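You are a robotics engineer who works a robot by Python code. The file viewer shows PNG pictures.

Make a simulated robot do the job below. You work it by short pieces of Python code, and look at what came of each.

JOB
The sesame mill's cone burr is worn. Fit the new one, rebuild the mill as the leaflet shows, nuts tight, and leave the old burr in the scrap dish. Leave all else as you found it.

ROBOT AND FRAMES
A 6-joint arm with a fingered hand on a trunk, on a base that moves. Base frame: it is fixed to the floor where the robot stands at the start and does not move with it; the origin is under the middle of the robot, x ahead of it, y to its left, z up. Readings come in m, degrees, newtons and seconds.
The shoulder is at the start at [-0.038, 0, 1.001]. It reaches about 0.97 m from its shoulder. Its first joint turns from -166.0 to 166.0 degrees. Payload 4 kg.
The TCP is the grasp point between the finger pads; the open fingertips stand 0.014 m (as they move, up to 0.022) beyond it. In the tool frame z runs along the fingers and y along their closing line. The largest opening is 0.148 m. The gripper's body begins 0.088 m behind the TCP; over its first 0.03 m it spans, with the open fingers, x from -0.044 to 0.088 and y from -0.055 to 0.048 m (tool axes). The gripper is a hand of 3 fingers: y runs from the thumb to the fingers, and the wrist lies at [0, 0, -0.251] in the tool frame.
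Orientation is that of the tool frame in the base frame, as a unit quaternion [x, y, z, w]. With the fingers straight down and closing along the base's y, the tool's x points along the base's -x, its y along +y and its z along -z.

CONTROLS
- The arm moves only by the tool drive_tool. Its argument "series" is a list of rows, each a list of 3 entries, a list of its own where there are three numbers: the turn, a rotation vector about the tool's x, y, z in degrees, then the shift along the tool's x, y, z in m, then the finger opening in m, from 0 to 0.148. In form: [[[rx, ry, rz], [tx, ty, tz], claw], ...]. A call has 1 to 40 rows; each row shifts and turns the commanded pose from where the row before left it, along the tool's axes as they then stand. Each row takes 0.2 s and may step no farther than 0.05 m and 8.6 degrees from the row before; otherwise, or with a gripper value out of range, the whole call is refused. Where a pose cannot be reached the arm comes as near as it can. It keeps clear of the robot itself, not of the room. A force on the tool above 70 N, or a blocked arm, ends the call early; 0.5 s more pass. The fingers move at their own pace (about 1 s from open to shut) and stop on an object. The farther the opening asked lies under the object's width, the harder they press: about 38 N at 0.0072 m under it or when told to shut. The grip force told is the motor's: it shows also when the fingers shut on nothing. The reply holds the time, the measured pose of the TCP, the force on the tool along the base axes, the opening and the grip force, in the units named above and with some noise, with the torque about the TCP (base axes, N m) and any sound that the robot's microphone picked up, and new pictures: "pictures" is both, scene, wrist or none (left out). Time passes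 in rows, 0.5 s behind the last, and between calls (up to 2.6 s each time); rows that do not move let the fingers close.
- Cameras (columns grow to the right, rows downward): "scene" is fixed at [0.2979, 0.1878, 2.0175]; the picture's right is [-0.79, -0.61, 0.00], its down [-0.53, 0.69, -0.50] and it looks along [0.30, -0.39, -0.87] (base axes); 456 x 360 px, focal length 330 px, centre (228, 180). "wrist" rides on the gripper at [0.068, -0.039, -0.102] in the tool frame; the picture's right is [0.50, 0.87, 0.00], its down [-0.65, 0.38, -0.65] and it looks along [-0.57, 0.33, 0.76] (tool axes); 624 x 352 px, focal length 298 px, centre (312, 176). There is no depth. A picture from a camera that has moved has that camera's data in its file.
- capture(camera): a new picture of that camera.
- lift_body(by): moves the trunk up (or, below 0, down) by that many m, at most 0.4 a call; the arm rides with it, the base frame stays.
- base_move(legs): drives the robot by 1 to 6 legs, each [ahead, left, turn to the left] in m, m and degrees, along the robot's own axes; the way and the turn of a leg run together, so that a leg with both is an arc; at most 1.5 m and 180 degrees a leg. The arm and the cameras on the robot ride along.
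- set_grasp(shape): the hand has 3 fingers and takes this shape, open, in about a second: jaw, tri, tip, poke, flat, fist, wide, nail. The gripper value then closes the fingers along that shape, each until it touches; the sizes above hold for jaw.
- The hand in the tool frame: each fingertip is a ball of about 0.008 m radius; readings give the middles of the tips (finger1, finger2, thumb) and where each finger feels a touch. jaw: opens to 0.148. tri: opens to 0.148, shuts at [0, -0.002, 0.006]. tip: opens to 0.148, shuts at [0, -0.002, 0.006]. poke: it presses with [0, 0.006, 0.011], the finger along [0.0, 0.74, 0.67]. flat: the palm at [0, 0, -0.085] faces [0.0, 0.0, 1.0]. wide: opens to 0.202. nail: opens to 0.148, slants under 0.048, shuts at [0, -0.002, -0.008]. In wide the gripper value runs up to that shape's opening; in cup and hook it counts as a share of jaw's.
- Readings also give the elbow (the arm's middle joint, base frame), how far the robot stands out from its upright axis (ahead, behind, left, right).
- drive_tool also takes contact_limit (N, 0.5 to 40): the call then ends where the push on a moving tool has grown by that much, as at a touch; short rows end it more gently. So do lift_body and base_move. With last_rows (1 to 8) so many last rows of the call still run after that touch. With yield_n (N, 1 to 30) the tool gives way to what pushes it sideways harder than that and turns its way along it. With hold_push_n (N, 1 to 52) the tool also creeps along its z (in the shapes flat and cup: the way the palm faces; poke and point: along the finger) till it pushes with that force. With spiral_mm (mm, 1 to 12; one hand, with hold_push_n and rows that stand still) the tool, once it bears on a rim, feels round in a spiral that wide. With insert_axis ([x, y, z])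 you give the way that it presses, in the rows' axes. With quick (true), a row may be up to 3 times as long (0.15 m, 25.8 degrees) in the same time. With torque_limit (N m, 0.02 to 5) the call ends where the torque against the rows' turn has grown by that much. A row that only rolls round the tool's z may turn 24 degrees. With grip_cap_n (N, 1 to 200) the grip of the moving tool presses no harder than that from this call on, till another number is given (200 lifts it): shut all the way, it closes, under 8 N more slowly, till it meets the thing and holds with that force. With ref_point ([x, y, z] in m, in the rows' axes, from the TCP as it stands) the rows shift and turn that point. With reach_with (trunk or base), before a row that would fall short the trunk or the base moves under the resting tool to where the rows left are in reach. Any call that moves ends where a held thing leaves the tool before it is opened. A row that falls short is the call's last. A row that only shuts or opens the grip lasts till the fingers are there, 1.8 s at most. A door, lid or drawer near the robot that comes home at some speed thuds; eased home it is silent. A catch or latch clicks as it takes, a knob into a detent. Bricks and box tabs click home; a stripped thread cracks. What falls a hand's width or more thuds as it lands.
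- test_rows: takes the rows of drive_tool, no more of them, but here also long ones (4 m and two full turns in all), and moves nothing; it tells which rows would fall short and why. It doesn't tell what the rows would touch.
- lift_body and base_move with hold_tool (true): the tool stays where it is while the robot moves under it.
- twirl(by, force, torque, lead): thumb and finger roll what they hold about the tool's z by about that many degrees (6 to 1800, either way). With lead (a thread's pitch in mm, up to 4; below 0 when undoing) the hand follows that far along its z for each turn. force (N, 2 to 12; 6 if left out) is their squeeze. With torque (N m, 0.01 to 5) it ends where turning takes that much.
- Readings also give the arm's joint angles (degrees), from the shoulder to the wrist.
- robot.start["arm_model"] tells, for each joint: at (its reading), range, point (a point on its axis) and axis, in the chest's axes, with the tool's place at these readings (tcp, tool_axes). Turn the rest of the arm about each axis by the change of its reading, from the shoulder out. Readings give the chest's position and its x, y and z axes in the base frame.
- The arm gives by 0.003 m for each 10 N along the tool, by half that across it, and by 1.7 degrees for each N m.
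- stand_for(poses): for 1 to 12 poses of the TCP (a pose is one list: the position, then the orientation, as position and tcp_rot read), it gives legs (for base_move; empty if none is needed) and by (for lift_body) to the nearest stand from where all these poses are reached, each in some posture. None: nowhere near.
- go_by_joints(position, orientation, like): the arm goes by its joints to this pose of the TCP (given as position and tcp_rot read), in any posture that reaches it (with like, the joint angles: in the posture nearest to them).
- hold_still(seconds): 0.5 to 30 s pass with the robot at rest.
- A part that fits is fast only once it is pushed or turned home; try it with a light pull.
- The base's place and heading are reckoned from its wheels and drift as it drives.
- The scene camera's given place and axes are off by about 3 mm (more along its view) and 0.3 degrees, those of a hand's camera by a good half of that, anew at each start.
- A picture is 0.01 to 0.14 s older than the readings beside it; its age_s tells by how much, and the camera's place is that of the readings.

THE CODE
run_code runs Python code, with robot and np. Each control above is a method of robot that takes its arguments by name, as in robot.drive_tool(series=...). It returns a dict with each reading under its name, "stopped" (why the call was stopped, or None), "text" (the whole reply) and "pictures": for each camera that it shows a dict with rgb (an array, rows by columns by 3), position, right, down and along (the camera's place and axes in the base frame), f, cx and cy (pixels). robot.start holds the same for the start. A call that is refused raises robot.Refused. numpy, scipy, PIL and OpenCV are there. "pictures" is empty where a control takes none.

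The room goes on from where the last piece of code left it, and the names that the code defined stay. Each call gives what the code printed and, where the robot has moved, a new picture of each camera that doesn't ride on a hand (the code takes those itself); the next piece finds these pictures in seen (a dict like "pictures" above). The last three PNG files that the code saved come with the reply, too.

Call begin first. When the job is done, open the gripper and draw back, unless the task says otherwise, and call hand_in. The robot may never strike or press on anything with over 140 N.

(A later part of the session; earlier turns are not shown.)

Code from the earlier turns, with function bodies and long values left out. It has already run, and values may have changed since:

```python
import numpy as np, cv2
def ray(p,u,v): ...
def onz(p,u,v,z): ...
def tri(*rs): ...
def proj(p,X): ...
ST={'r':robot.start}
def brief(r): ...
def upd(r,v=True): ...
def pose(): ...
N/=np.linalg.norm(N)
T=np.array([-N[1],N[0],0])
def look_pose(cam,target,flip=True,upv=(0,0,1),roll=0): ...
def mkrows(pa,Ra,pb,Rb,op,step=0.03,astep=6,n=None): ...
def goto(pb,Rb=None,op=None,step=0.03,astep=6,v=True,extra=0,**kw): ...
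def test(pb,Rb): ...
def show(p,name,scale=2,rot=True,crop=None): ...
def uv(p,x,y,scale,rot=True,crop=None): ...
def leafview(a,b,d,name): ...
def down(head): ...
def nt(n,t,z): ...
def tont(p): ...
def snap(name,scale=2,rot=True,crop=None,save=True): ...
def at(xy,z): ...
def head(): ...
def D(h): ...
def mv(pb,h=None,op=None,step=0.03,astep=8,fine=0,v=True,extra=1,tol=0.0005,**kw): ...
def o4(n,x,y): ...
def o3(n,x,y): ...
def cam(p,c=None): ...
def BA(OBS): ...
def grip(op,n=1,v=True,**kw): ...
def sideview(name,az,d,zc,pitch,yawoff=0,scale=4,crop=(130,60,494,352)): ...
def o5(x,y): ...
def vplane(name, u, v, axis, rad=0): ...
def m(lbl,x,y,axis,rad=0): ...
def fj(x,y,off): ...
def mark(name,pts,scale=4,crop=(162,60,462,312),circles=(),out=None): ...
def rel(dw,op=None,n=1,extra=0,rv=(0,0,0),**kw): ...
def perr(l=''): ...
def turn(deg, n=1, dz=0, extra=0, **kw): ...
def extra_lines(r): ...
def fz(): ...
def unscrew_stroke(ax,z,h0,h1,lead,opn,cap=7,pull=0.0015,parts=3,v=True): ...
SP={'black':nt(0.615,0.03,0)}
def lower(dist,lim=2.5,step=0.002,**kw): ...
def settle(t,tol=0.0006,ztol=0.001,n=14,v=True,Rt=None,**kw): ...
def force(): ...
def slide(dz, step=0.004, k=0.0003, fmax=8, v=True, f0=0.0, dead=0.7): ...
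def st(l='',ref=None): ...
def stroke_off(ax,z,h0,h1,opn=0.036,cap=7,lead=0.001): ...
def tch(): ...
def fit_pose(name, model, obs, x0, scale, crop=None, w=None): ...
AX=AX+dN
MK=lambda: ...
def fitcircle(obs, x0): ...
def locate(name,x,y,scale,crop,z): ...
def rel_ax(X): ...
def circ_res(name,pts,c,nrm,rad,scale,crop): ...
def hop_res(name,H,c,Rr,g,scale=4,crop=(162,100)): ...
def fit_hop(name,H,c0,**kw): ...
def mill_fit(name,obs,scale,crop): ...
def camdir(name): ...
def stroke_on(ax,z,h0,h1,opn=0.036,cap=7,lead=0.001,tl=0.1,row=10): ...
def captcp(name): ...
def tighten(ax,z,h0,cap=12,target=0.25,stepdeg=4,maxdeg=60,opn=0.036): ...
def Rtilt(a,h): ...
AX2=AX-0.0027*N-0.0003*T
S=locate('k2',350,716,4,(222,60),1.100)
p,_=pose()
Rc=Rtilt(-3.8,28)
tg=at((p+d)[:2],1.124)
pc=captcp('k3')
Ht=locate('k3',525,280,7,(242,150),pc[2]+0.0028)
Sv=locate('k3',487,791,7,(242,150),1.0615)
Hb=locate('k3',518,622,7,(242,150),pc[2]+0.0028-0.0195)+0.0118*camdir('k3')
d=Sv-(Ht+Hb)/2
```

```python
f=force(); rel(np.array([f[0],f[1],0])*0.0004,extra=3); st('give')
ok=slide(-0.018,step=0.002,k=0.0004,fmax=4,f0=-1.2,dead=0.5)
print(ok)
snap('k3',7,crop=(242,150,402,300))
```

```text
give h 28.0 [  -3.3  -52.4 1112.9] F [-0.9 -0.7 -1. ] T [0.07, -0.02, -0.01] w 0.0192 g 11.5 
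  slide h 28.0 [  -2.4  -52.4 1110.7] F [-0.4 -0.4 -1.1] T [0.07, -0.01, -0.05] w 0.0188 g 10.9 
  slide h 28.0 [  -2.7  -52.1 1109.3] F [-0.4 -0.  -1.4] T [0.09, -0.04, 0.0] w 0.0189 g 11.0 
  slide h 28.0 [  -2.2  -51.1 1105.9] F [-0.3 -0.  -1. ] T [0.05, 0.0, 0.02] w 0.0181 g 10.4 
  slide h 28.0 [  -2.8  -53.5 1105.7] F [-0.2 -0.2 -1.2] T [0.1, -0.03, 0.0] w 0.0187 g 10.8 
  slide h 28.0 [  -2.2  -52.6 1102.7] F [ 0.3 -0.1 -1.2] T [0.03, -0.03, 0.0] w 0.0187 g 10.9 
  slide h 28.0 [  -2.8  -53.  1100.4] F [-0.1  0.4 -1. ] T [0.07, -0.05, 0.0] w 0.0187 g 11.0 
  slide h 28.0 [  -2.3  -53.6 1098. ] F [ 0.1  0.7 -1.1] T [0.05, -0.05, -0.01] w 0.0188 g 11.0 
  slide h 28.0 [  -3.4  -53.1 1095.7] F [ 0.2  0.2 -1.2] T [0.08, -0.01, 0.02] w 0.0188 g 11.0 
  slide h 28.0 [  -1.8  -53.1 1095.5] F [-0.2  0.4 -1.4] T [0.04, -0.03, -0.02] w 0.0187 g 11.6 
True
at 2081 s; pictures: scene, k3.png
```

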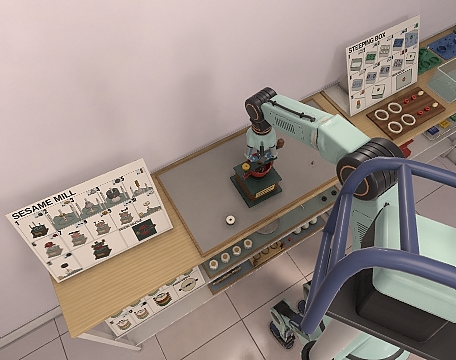

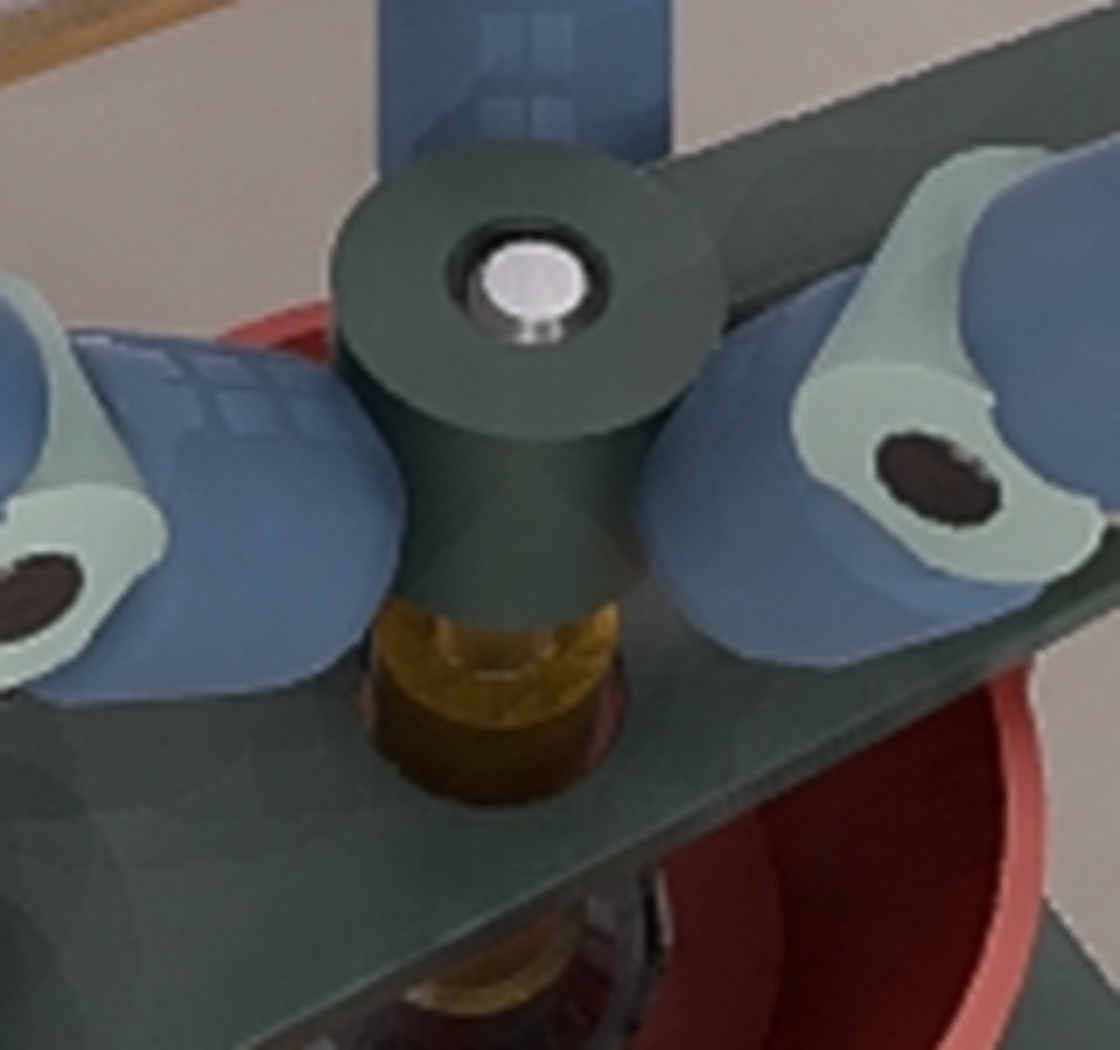

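```python
ok=slide(-0.012,step=0.002,k=0.0004,fmax=3,f0=-1.2,dead=0.6,v=False); st('slid')
r=lower(0.009,lim=3,step=0.001)
r=robot.hold_still(seconds=0.6); upd(r,False); st('still')
snap('k4',4,crop=(222,60,522,310))
```

```text
slid h 28.0 [  -3.5  -52.8 1084. ] F [-0.5  0.1 -1. ] T [0.04, -0.02, 0.0] w 0.0196 g 11.1 
lower h 28.0 [  -2.4  -53.3 1078.3] F [ 0.3 -0.7  0.2] T [0.03, 0.0, 0.01] w 0.0193 g 10.9 ['stopped in row 9: the force on the tool changed by as much as was aske']
still h 28.0 [  -2.4  -53.2 1078.2] F [-0.  -0.2  0.3] T [0.01, 0.02, -0.03] w 0.0194 g 11.7
at 2091 s; pictures: scene, k4.png
```

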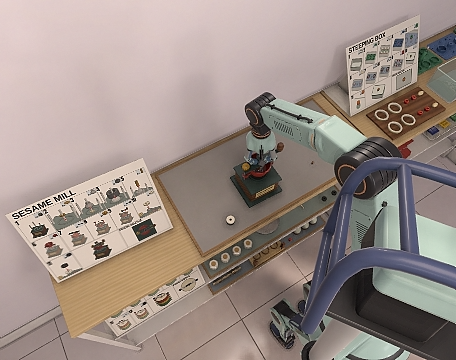

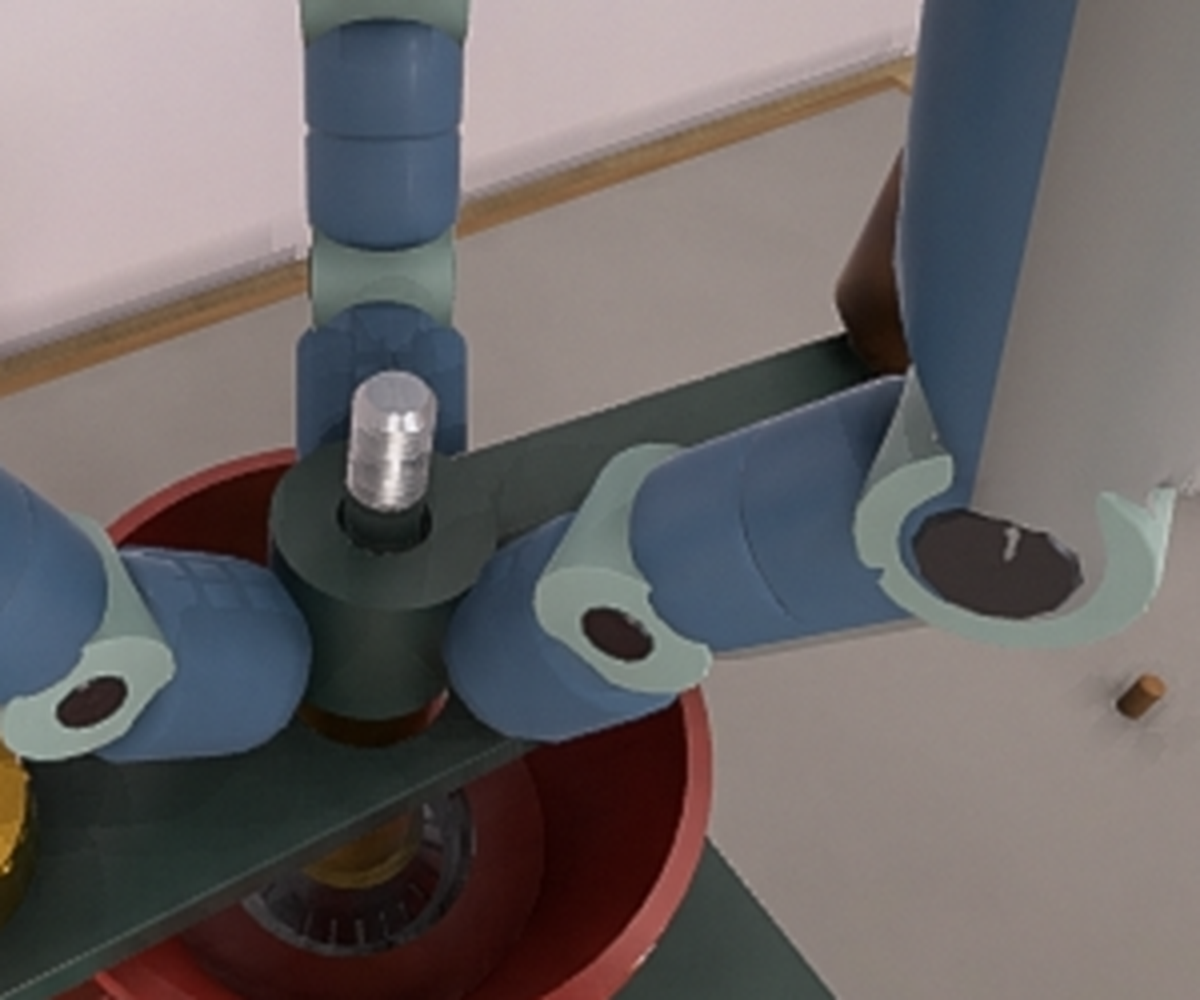

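```python
grip(0.04,3); st('open')
p,_=pose()
goto(at(p[:2],1.125),D(28),step=0.01,astep=1,v=False,contact_limit=6); ST['h']=28; st('up')
mv(at(p[:2],1.16),28,v=False)
mv(at(AX2-0.03*N,1.16),60,op=0.1,v=False)
snap('top',4,crop=(162,130,502,352))
```

```text
op 0.04 w 0.0406 F 0.1 [[0.0252, 0.0142, 0.0055], [-0.0237, 0.0138, 0.0056], [0.0001, -0.0283, 0.0058]] [-0.2, 0.7, -0.1] None []
open h 28.0 [  -2.4  -53.2 1078.1] F [0.  0.  0.1] T [-0.05, 0.01, -0.02] w 0.0406 g 0.1 
up h 28.1 [  -3.2  -53.3 1121.2] F [ 0.1 -0.1 -0.2] T [-0.01, 0.02, -0.04] w 0.0406 g 0.0
at 2097 s; pictures: scene, top.png
```

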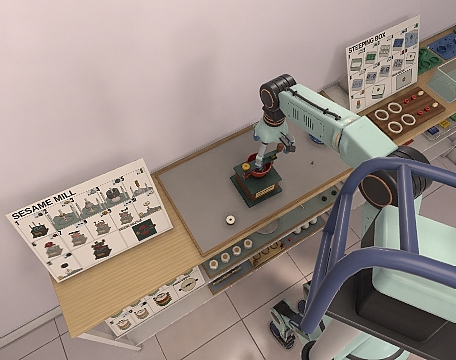

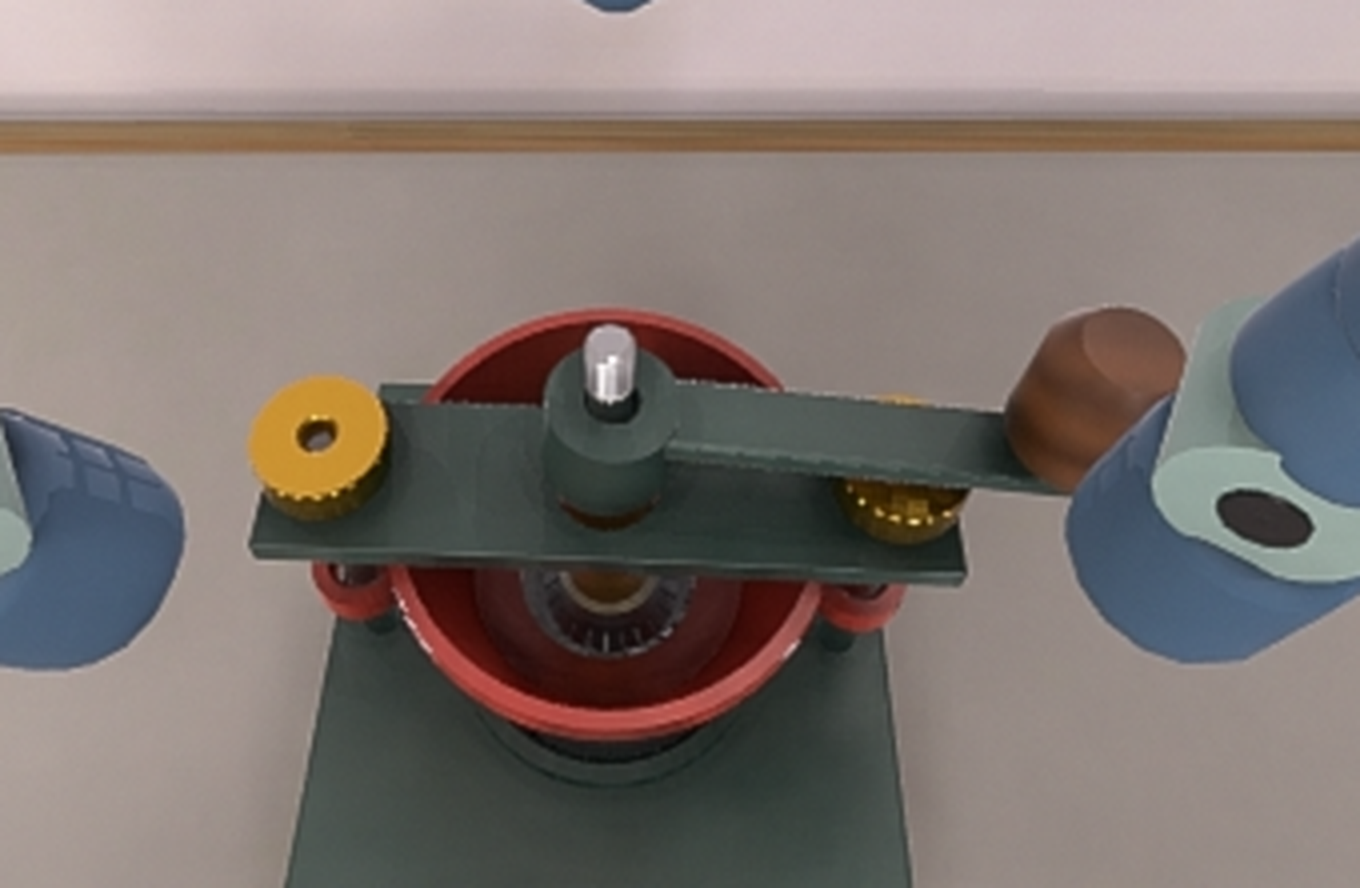

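```python
print('shaft',rel_ax(locate('top',610,343,4,(162,130),1.1)))
IV=SP['ivory']-0.003*T; IV=at(IV[:2],0.9105)
mv(at(IV[:2],1.16),30,op=0.05,v=False)
mv(at(IV[:2],0.94),30,v=False); settle(at(IV[:2],0.94))
snap('iv',2,save=False); mark('iv',[IV],circles=[(IV,0.016)])
```

```text
shaft [  -5.1    0.6 1100. ]
settled 8 [-0.2  0.7 -1.2] [0.07 0.09 0.04] F [0.6, -0.6, 0.2]
at 2107 s; pictures: scene, iv.png
```

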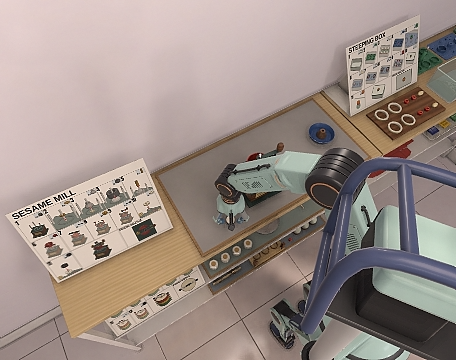

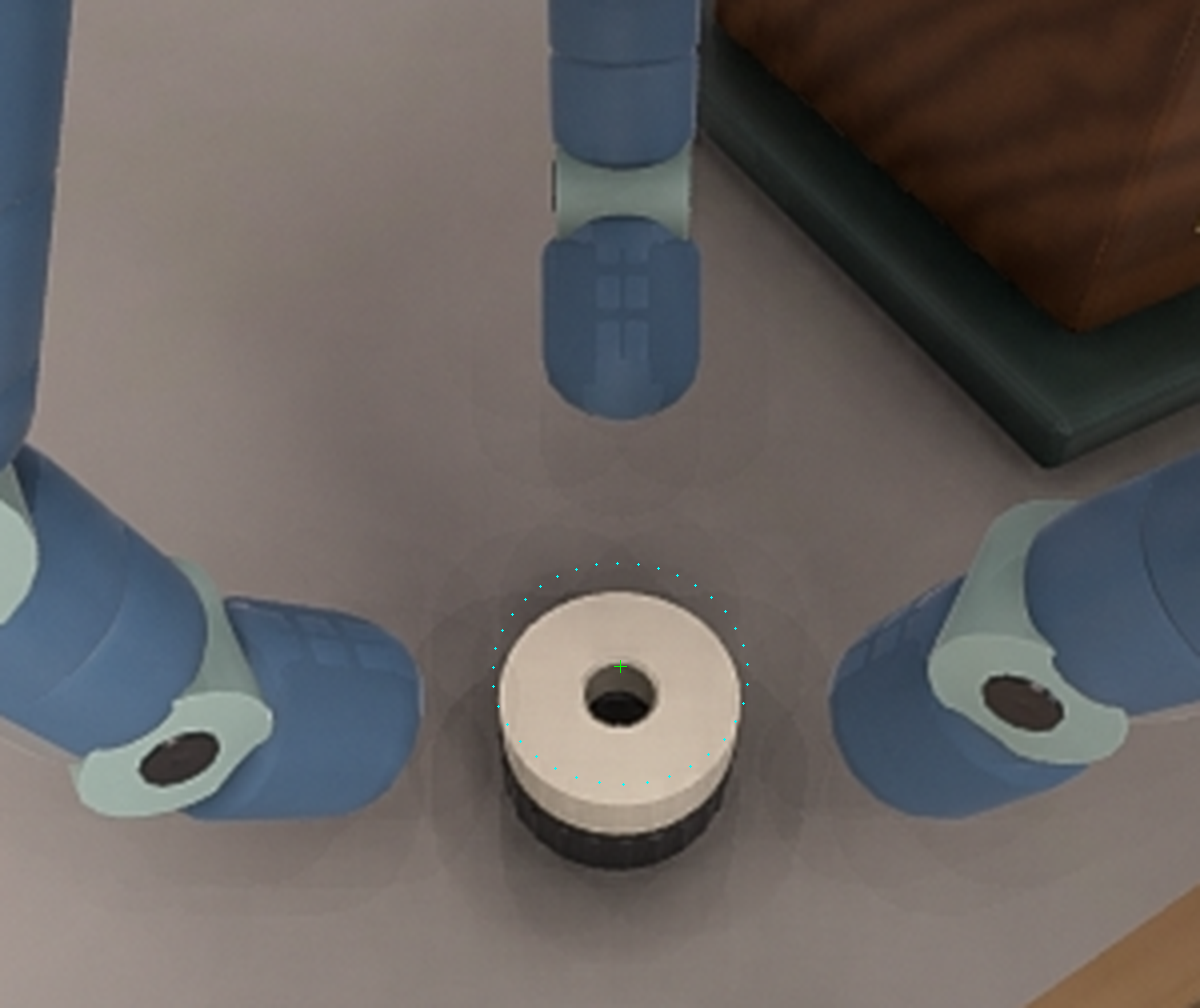

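```python
X=locate('iv',620,693,4,(162,60),0.9105); print((tont(X-IV)*1000).round(1))
IV=IV+(X-IV)*0.85
mv(at(IV[:2],0.918),30,v=False,step=0.01); settle(at(IV[:2],0.9133),ztol=0.0007)
snap('iv',2,save=False); pc=captcp('iv'); mark('iv',[IV,pc-[0,0,0.0028]],circles=[(pc-[0,0,0.0028],0.015)]); print(pc)
```

```text
[-3.4  2.   0. ]
settled 8 [-0.4 -0.3  0.1] [-0.26  0.22 -0.05] F [0.2, 0.5, -0.3]
[ 0.5883 -0.1831  0.9138]
at 2114 s; pictures: scene, iv.png
```

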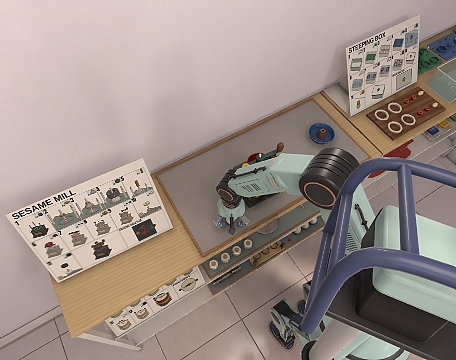

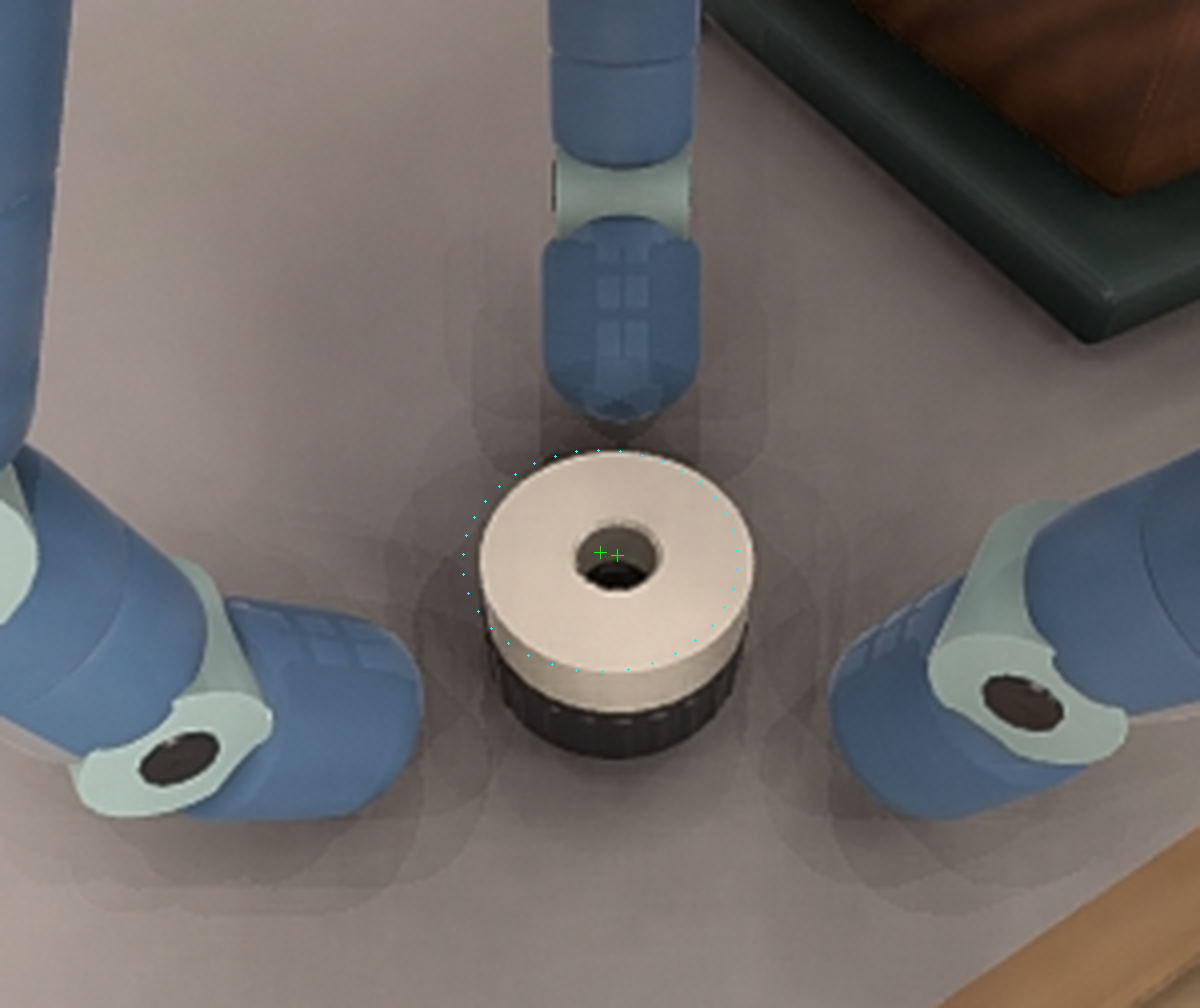

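```python
grip(0.0,5,grip_cap_n=7); st('grip')
rel(np.array([0,0,0.03]),n=6,extra=1); st('lift')
snap('iv2',4,crop=(162,60,462,332))
```

```text
op 0.0 w 0.0254 F 7.2 [[0.0164, 0.0103, 0.0054], [-0.0184, 0.0105, 0.0066], [0.0, -0.0182, 0.0049]] [0.2, 0.4, 0.7] None ['touch: [[0.0124, 0.0093, 0.0043], [-0.0129, 0.008, 0.0058], [-0.0004, -0.013, 0.005]]']
grip h 30.0 [-85.6 112.8 913.4] F [ 0.1 -0.1  0.2] T [-0.01, 0.01, 0.03] w 0.0254 g 7.2 
lift h 30.0 [-85.1 112.7 944.2] F [-0.3  0.6  0.7] T [-0.02, -0.05, -0.01] w 0.0254 g 7.4
at 2118 s; pictures: scene, iv2.png
```

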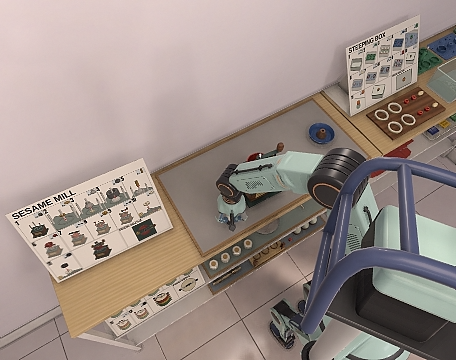

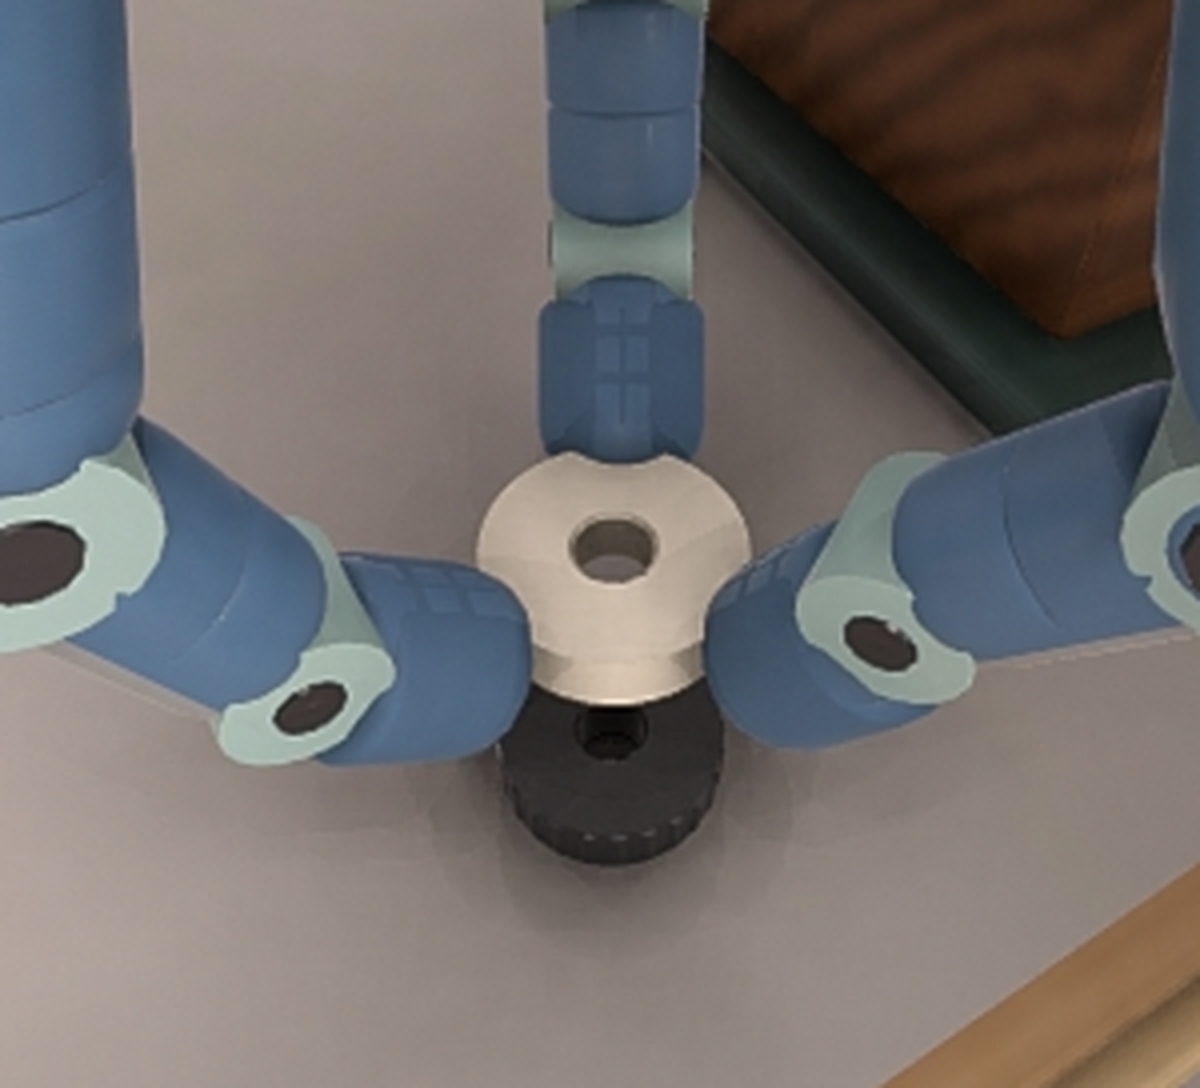

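```python
BK=locate('iv2',612,728,4,(162,60),0.902); print(tont(BK))
AX2=AX-0.0032*N+0.0008*T
p,_=pose()
mv(at(p[:2],1.16),30,v=False)
mv(at(AX2,1.16),30,v=False)
mv(at(AX2,1.136),30,v=False,step=0.01); settle(at(AX2,1.134))
snap('iv3',7,crop=(232,150,392,300)); st()
```

```text
[0.6143 0.0336 0.902 ]
settled 6 [-0.  -0.7  0.4] [ 0.09 -0.07 -0.05] F [0.2, 0.0, -0.4]
 h 30.0 [  -3.   -53.8 1134.4] F [ 0.2  0.  -0.4] T [0.03, 0.0, -0.02] w 0.025 g 6.8
at 2128 s; pictures: scene, iv3.png
```

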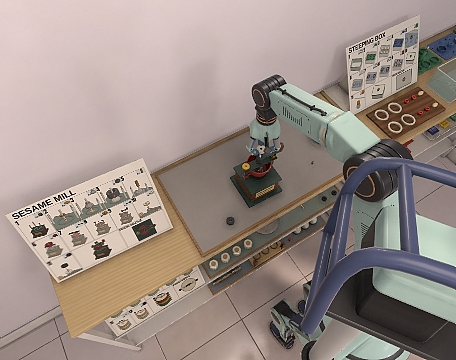

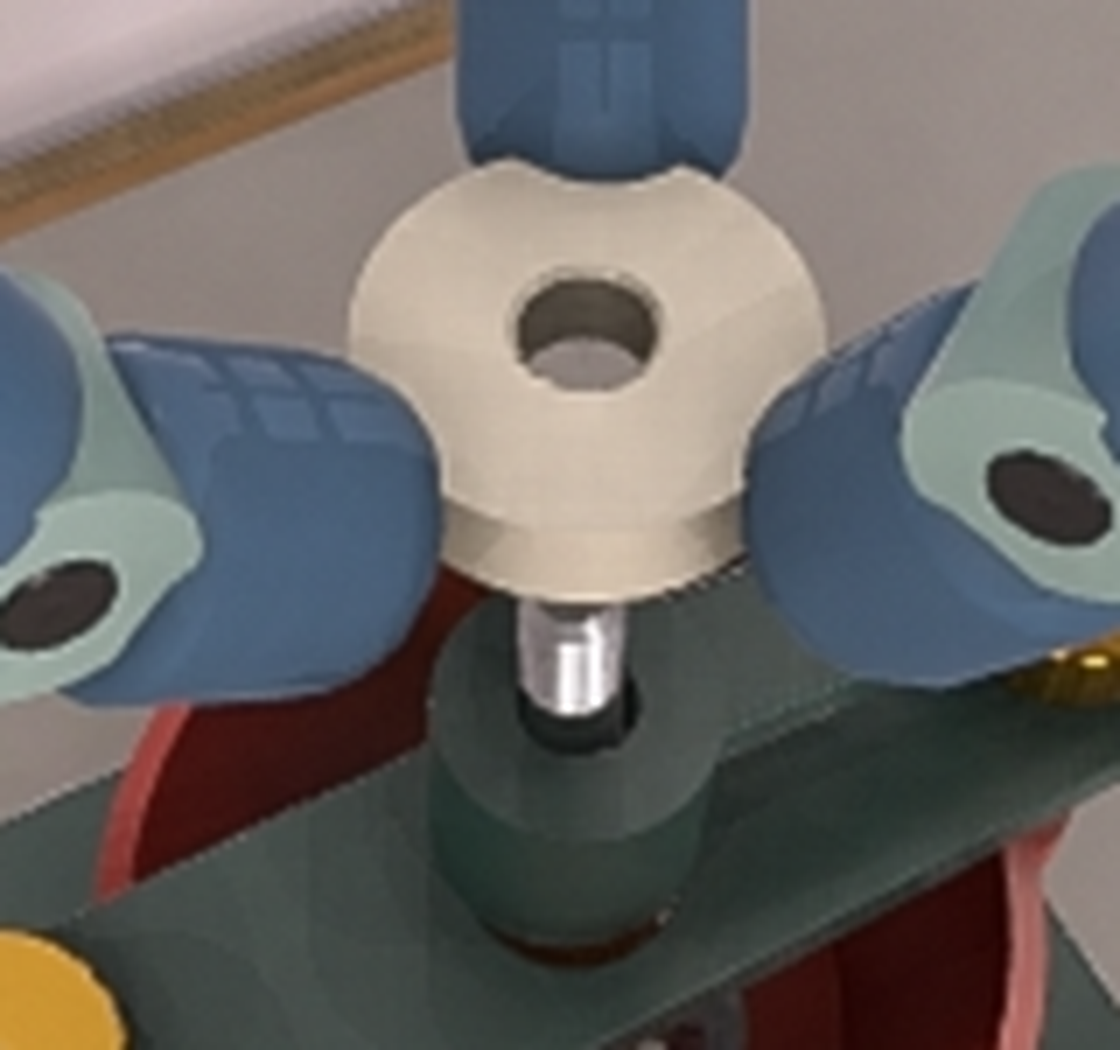

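```python
pc=captcp('iv3')
Ht=locate('iv3',588,329,7,(232,150),pc[2]-0.0026); S=locate('iv3',573,617,7,(232,150),1.100)+0.003*camdir('iv3'); S2=locate('iv3',573,754,7,(232,150),1.081)+0.0045*camdir('iv3')
print('sp',rel_ax(Ht),'shaft',rel_ax(S),rel_ax(S2),'tcp',rel_ax(pc))
d=(S+S2)/2-Ht; d[2]=0; print((tont(d)*1000).round(1))
if np.linalg.norm(d)<0.004:
    rel(d+[0,0,-0.016],n=4,extra=2); st('pre')
    snap('iv4',7,crop=(232,150,392,300))
```

```text
sp [  -3.8    1.5 1132.3] shaft [  -2.6    1.8 1100. ] [  -2.8    1.8 1081. ] tcp [  -3.1    3.  1134.9]
[1.1 0.3 0. ]
pre h 30.0 [  -3.1  -55.  1118.3] F [ 0.1 -0.1 -0.4] T [0.03, -0.02, 0.01] w 0.0253 g 6.6
at 2129 s; pictures: scene, iv4.png
```

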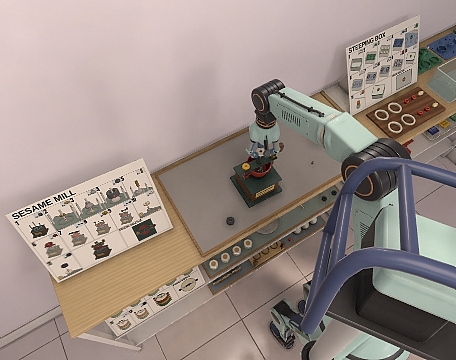

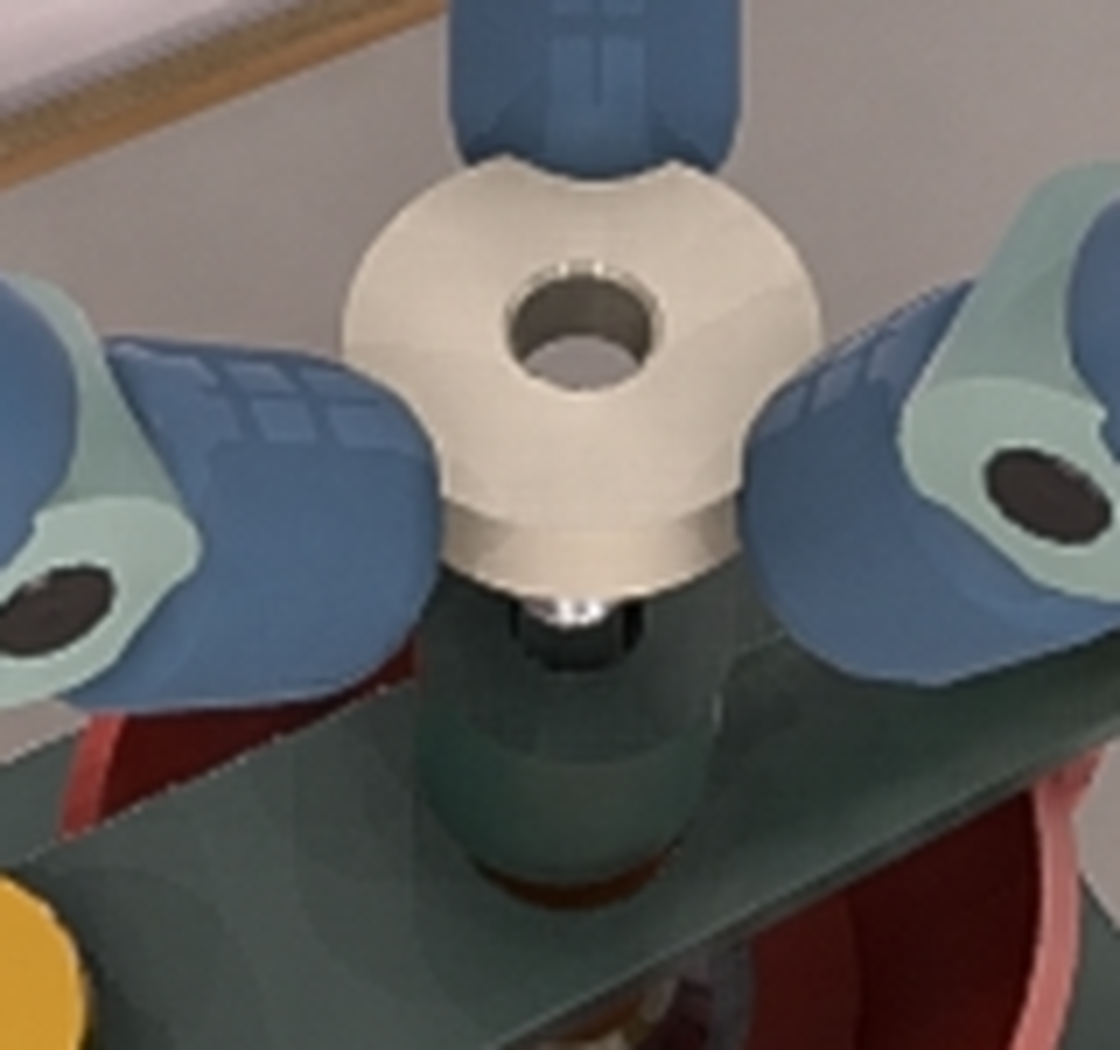

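```python
pc=captcp('iv4')
Ht=locate('iv4',582,325,7,(232,150),pc[2]-0.0026); S2=locate('iv4',571,671,7,(232,150),1.081)+0.0045*camdir('iv4')
d=S2-Ht; d[2]=0; print((tont(d)*1000).round(1))
if np.linalg.norm(d)<0.003:
    rel(d*0.8+[0,0,-0.002],n=1,extra=2); st('pre')
    r=lower(0.014,lim=2.2,step=0.0015)
    snap('iv4',7,crop=(232,150,392,300))
```

```text
[-0.7  1.   0. ]
pre h 30.0 [  -2.4  -53.6 1116.9] F [ 0.1 -0.1 -0.2] T [0.01, 0.04, -0.01] w 0.0253 g 7.1 
lower h 30.0 [  -3.6  -53.2 1108. ] F [-0.2  0.5 -0.8] T [0.01, 0.0, -0.02] w 0.0261 g 6.9 ['stopped in row 8: the force on the tool changed by as much as was aske']
at 2132 s; pictures: scene, iv4.png
```

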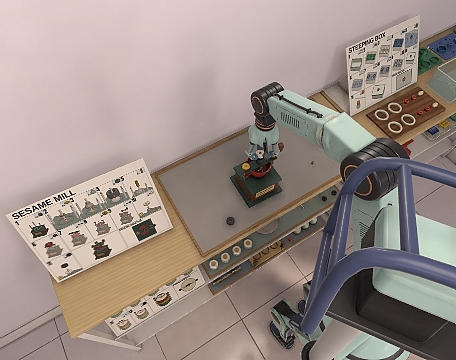

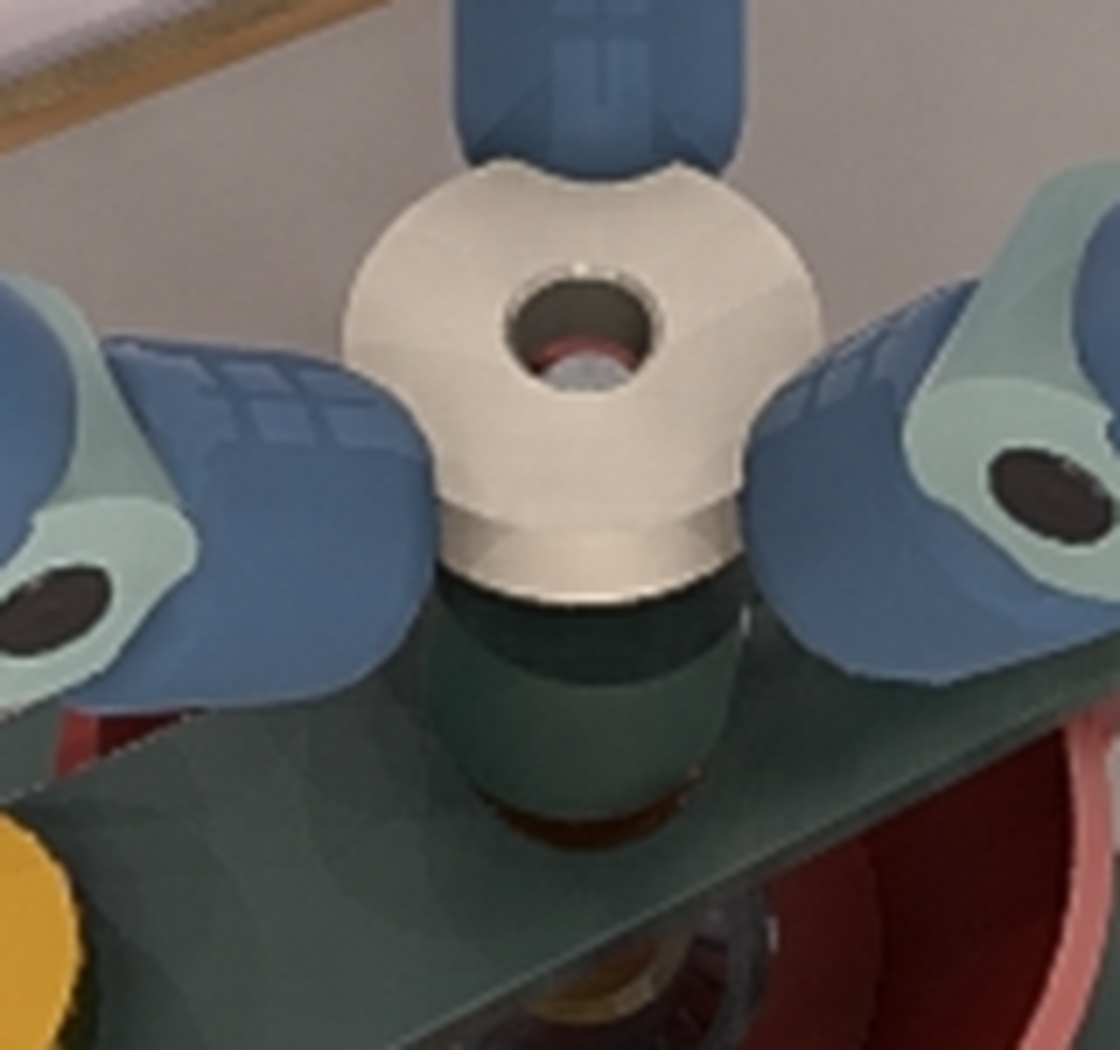

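```python
ok=slide(-0.010,step=0.002,k=0.0004,fmax=2.5,f0=-0.2,dead=0.6); print(ok)
if ok:
    r=lower(0.009,lim=2.5,step=0.001)
    r=robot.hold_still(seconds=0.6); upd(r,False); st('still')
snap('iv4',7,crop=(232,150,392,300))
```

```text
slide h 30.0 [  -4.1  -53.3 1107.3] F [-0.2 -0.2 -0.3] T [0.01, 0.02, 0.0] w 0.0261 g 6.7 
  slide h 30.0 [  -3.4  -51.  1105. ] F [-1.4  0.2  0.5] T [0.01, -0.01, 0.05] w 0.0261 g 7.2 
  slide h 30.0 [  -2.3  -52.4 1102.2] F [-0.9  0.5  0. ] T [0.04, -0.02, 0.01] w 0.0264 g 7.0 
  slide h 30.0 [  -3.5  -53.9 1101.7] F [ 0.   0.8 -0. ] T [-0.01, 0.01, 0.02] w 0.0264 g 6.7 
  slide h 30.0 [  -3.1  -51.5 1097.8] F [-0.   0.2 -0.2] T [0.02, 0.0, 0.0] w 0.0264 g 6.8 
True
lower h 30.0 [  -3.4  -51.6 1092. ] F [ 0.3 -0.1  2.1] T [-0.01, 0.01, 0.0] w 0.0264 g 6.9 ['stopped in row 9: the force on the tool changed by as much as was aske']
still h 30.0 [  -3.5  -51.7 1092.3] F [-0.2  0.   2. ] T [0.05, -0.02, 0.01] w 0.0249 g 6.6
at 2139 s; pictures: scene, iv4.png
```

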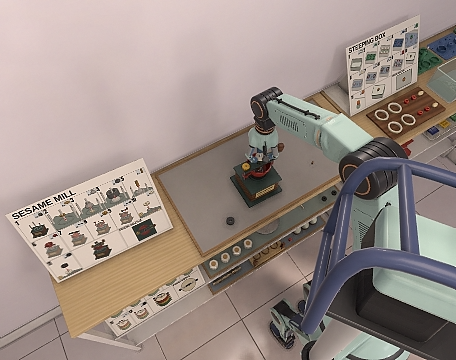

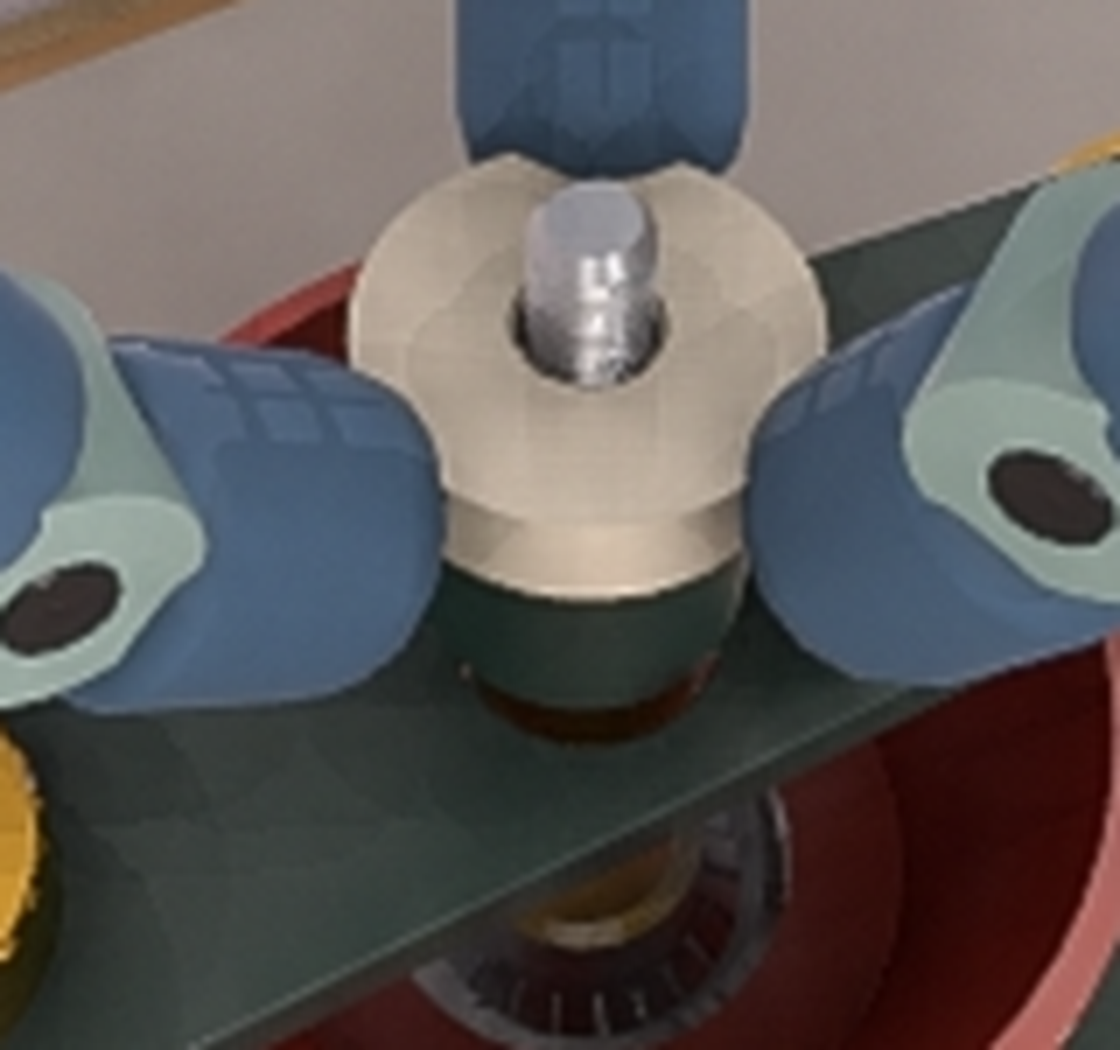

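```python
grip(0.046,3); st('open')
p,_=pose()
mv(at(p[:2],1.125),30,v=False,step=0.012); mv(at(p[:2],1.16),30,v=False)
snap('top',6,crop=(232,190,432,352))
mv(at(BK[:2],1.16),30,op=0.048,v=False)
mv(at(BK[:2],0.93),30,v=False); settle(at(BK[:2],0.925))
snap('bk',2,save=False); mark('bk',[BK],circles=[(BK,0.015)])
```

```text
op 0.046 w 0.047 F 0.0 [[0.0273, 0.0151, 0.0058], [-0.0274, 0.0152, 0.006], [-0.0001, -0.0312, 0.006]] [0.1, 0.0, 0.6] None []
open h 30.0 [  -3.4  -51.6 1091.6] F [-0.  -0.2  0.6] T [0.02, -0.01, 0.0] w 0.047 g 0.0 
settled 4 [-0.3  0.4 -1. ] [-0.1   0.24 -0.12] F [0.0, 0.6, 0.4]
at 2150 s; pictures: scene, top.png, bk.png
```

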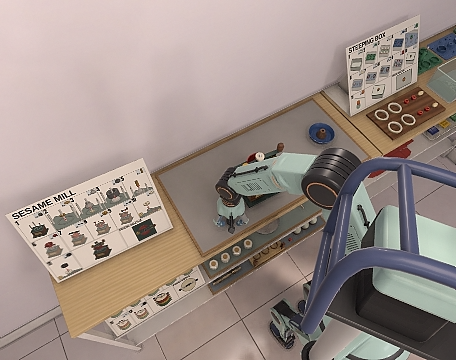

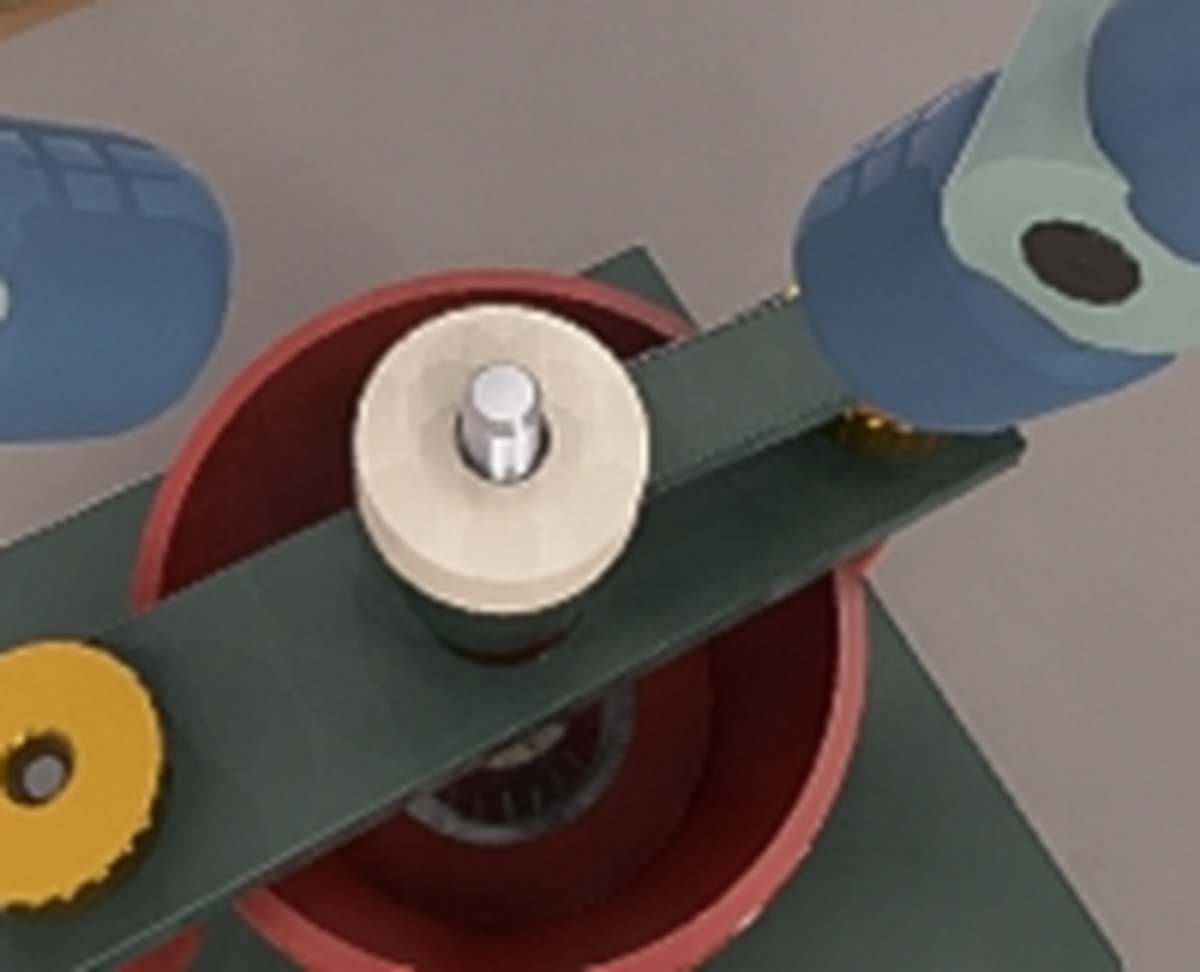

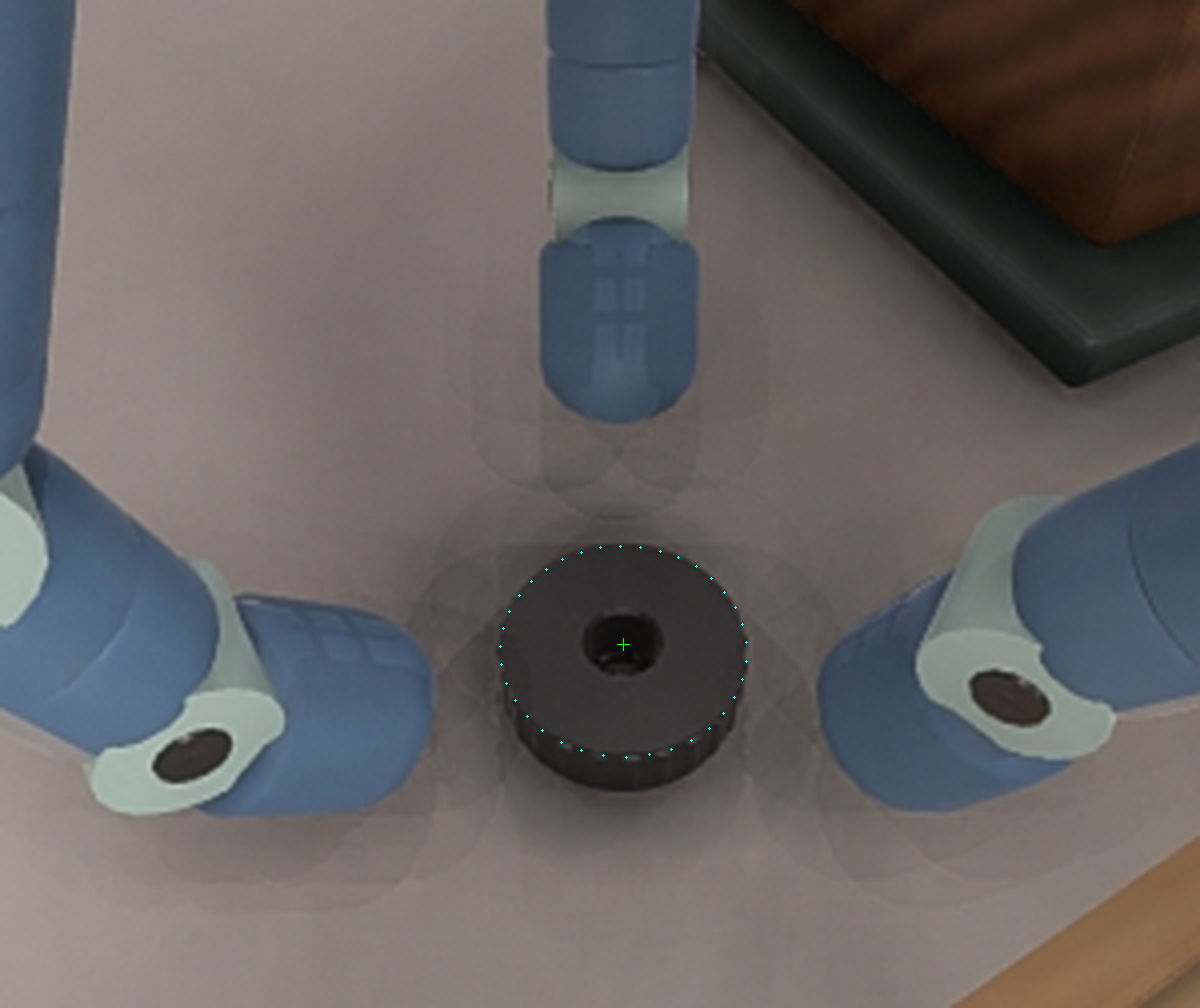

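```python
mv(at(BK[:2],0.909),30,v=False,step=0.008); settle(at(BK[:2],0.9046),ztol=0.0007)
st('down')
snap('bk1',4,crop=(162,120,462,292))
grip(0.0,5,grip_cap_n=7); st('grip')
rel(np.array([0,0,0.03]),n=6,extra=1); st('lift')
snap('bk2',4,crop=(162,120,462,292))
```

```text
settled 6 [-0.3 -0.6  0.4] [ 0.09 -0.07 -0.12] F [0.7, -0.3, 0.6]
down h 30.1 [-85.2 112.7 905. ] F [ 0.7 -0.3  0.6] T [-0.04, 0.0, -0.04] w 0.0485 g 0.1 
op 0.0 w 0.0258 F 7.6 [[0.0182, 0.0102, 0.0051], [-0.018, 0.0105, 0.0057], [0.0, -0.0185, 0.0057]] [-0.2, 0.4, 0.6] None ['touch: [[0.0132, 0.009, 0.0051], [-0.0129, 0.009, 0.0055], [0.0004, -0.0114, 0.0051]]']
grip h 30.0 [-85.2 112.7 905. ] F [-0.  -0.2  0. ] T [0.01, 0.0, -0.01] w 0.0258 g 7.6 
lift h 30.1 [-85.  115.6 933.6] F [-0.1  1.1 -0.4] T [0.02, 0.01, 0.01] w 0.0258 g 7.2
at 2159 s; pictures: scene, bk1.png, bk2.png
```

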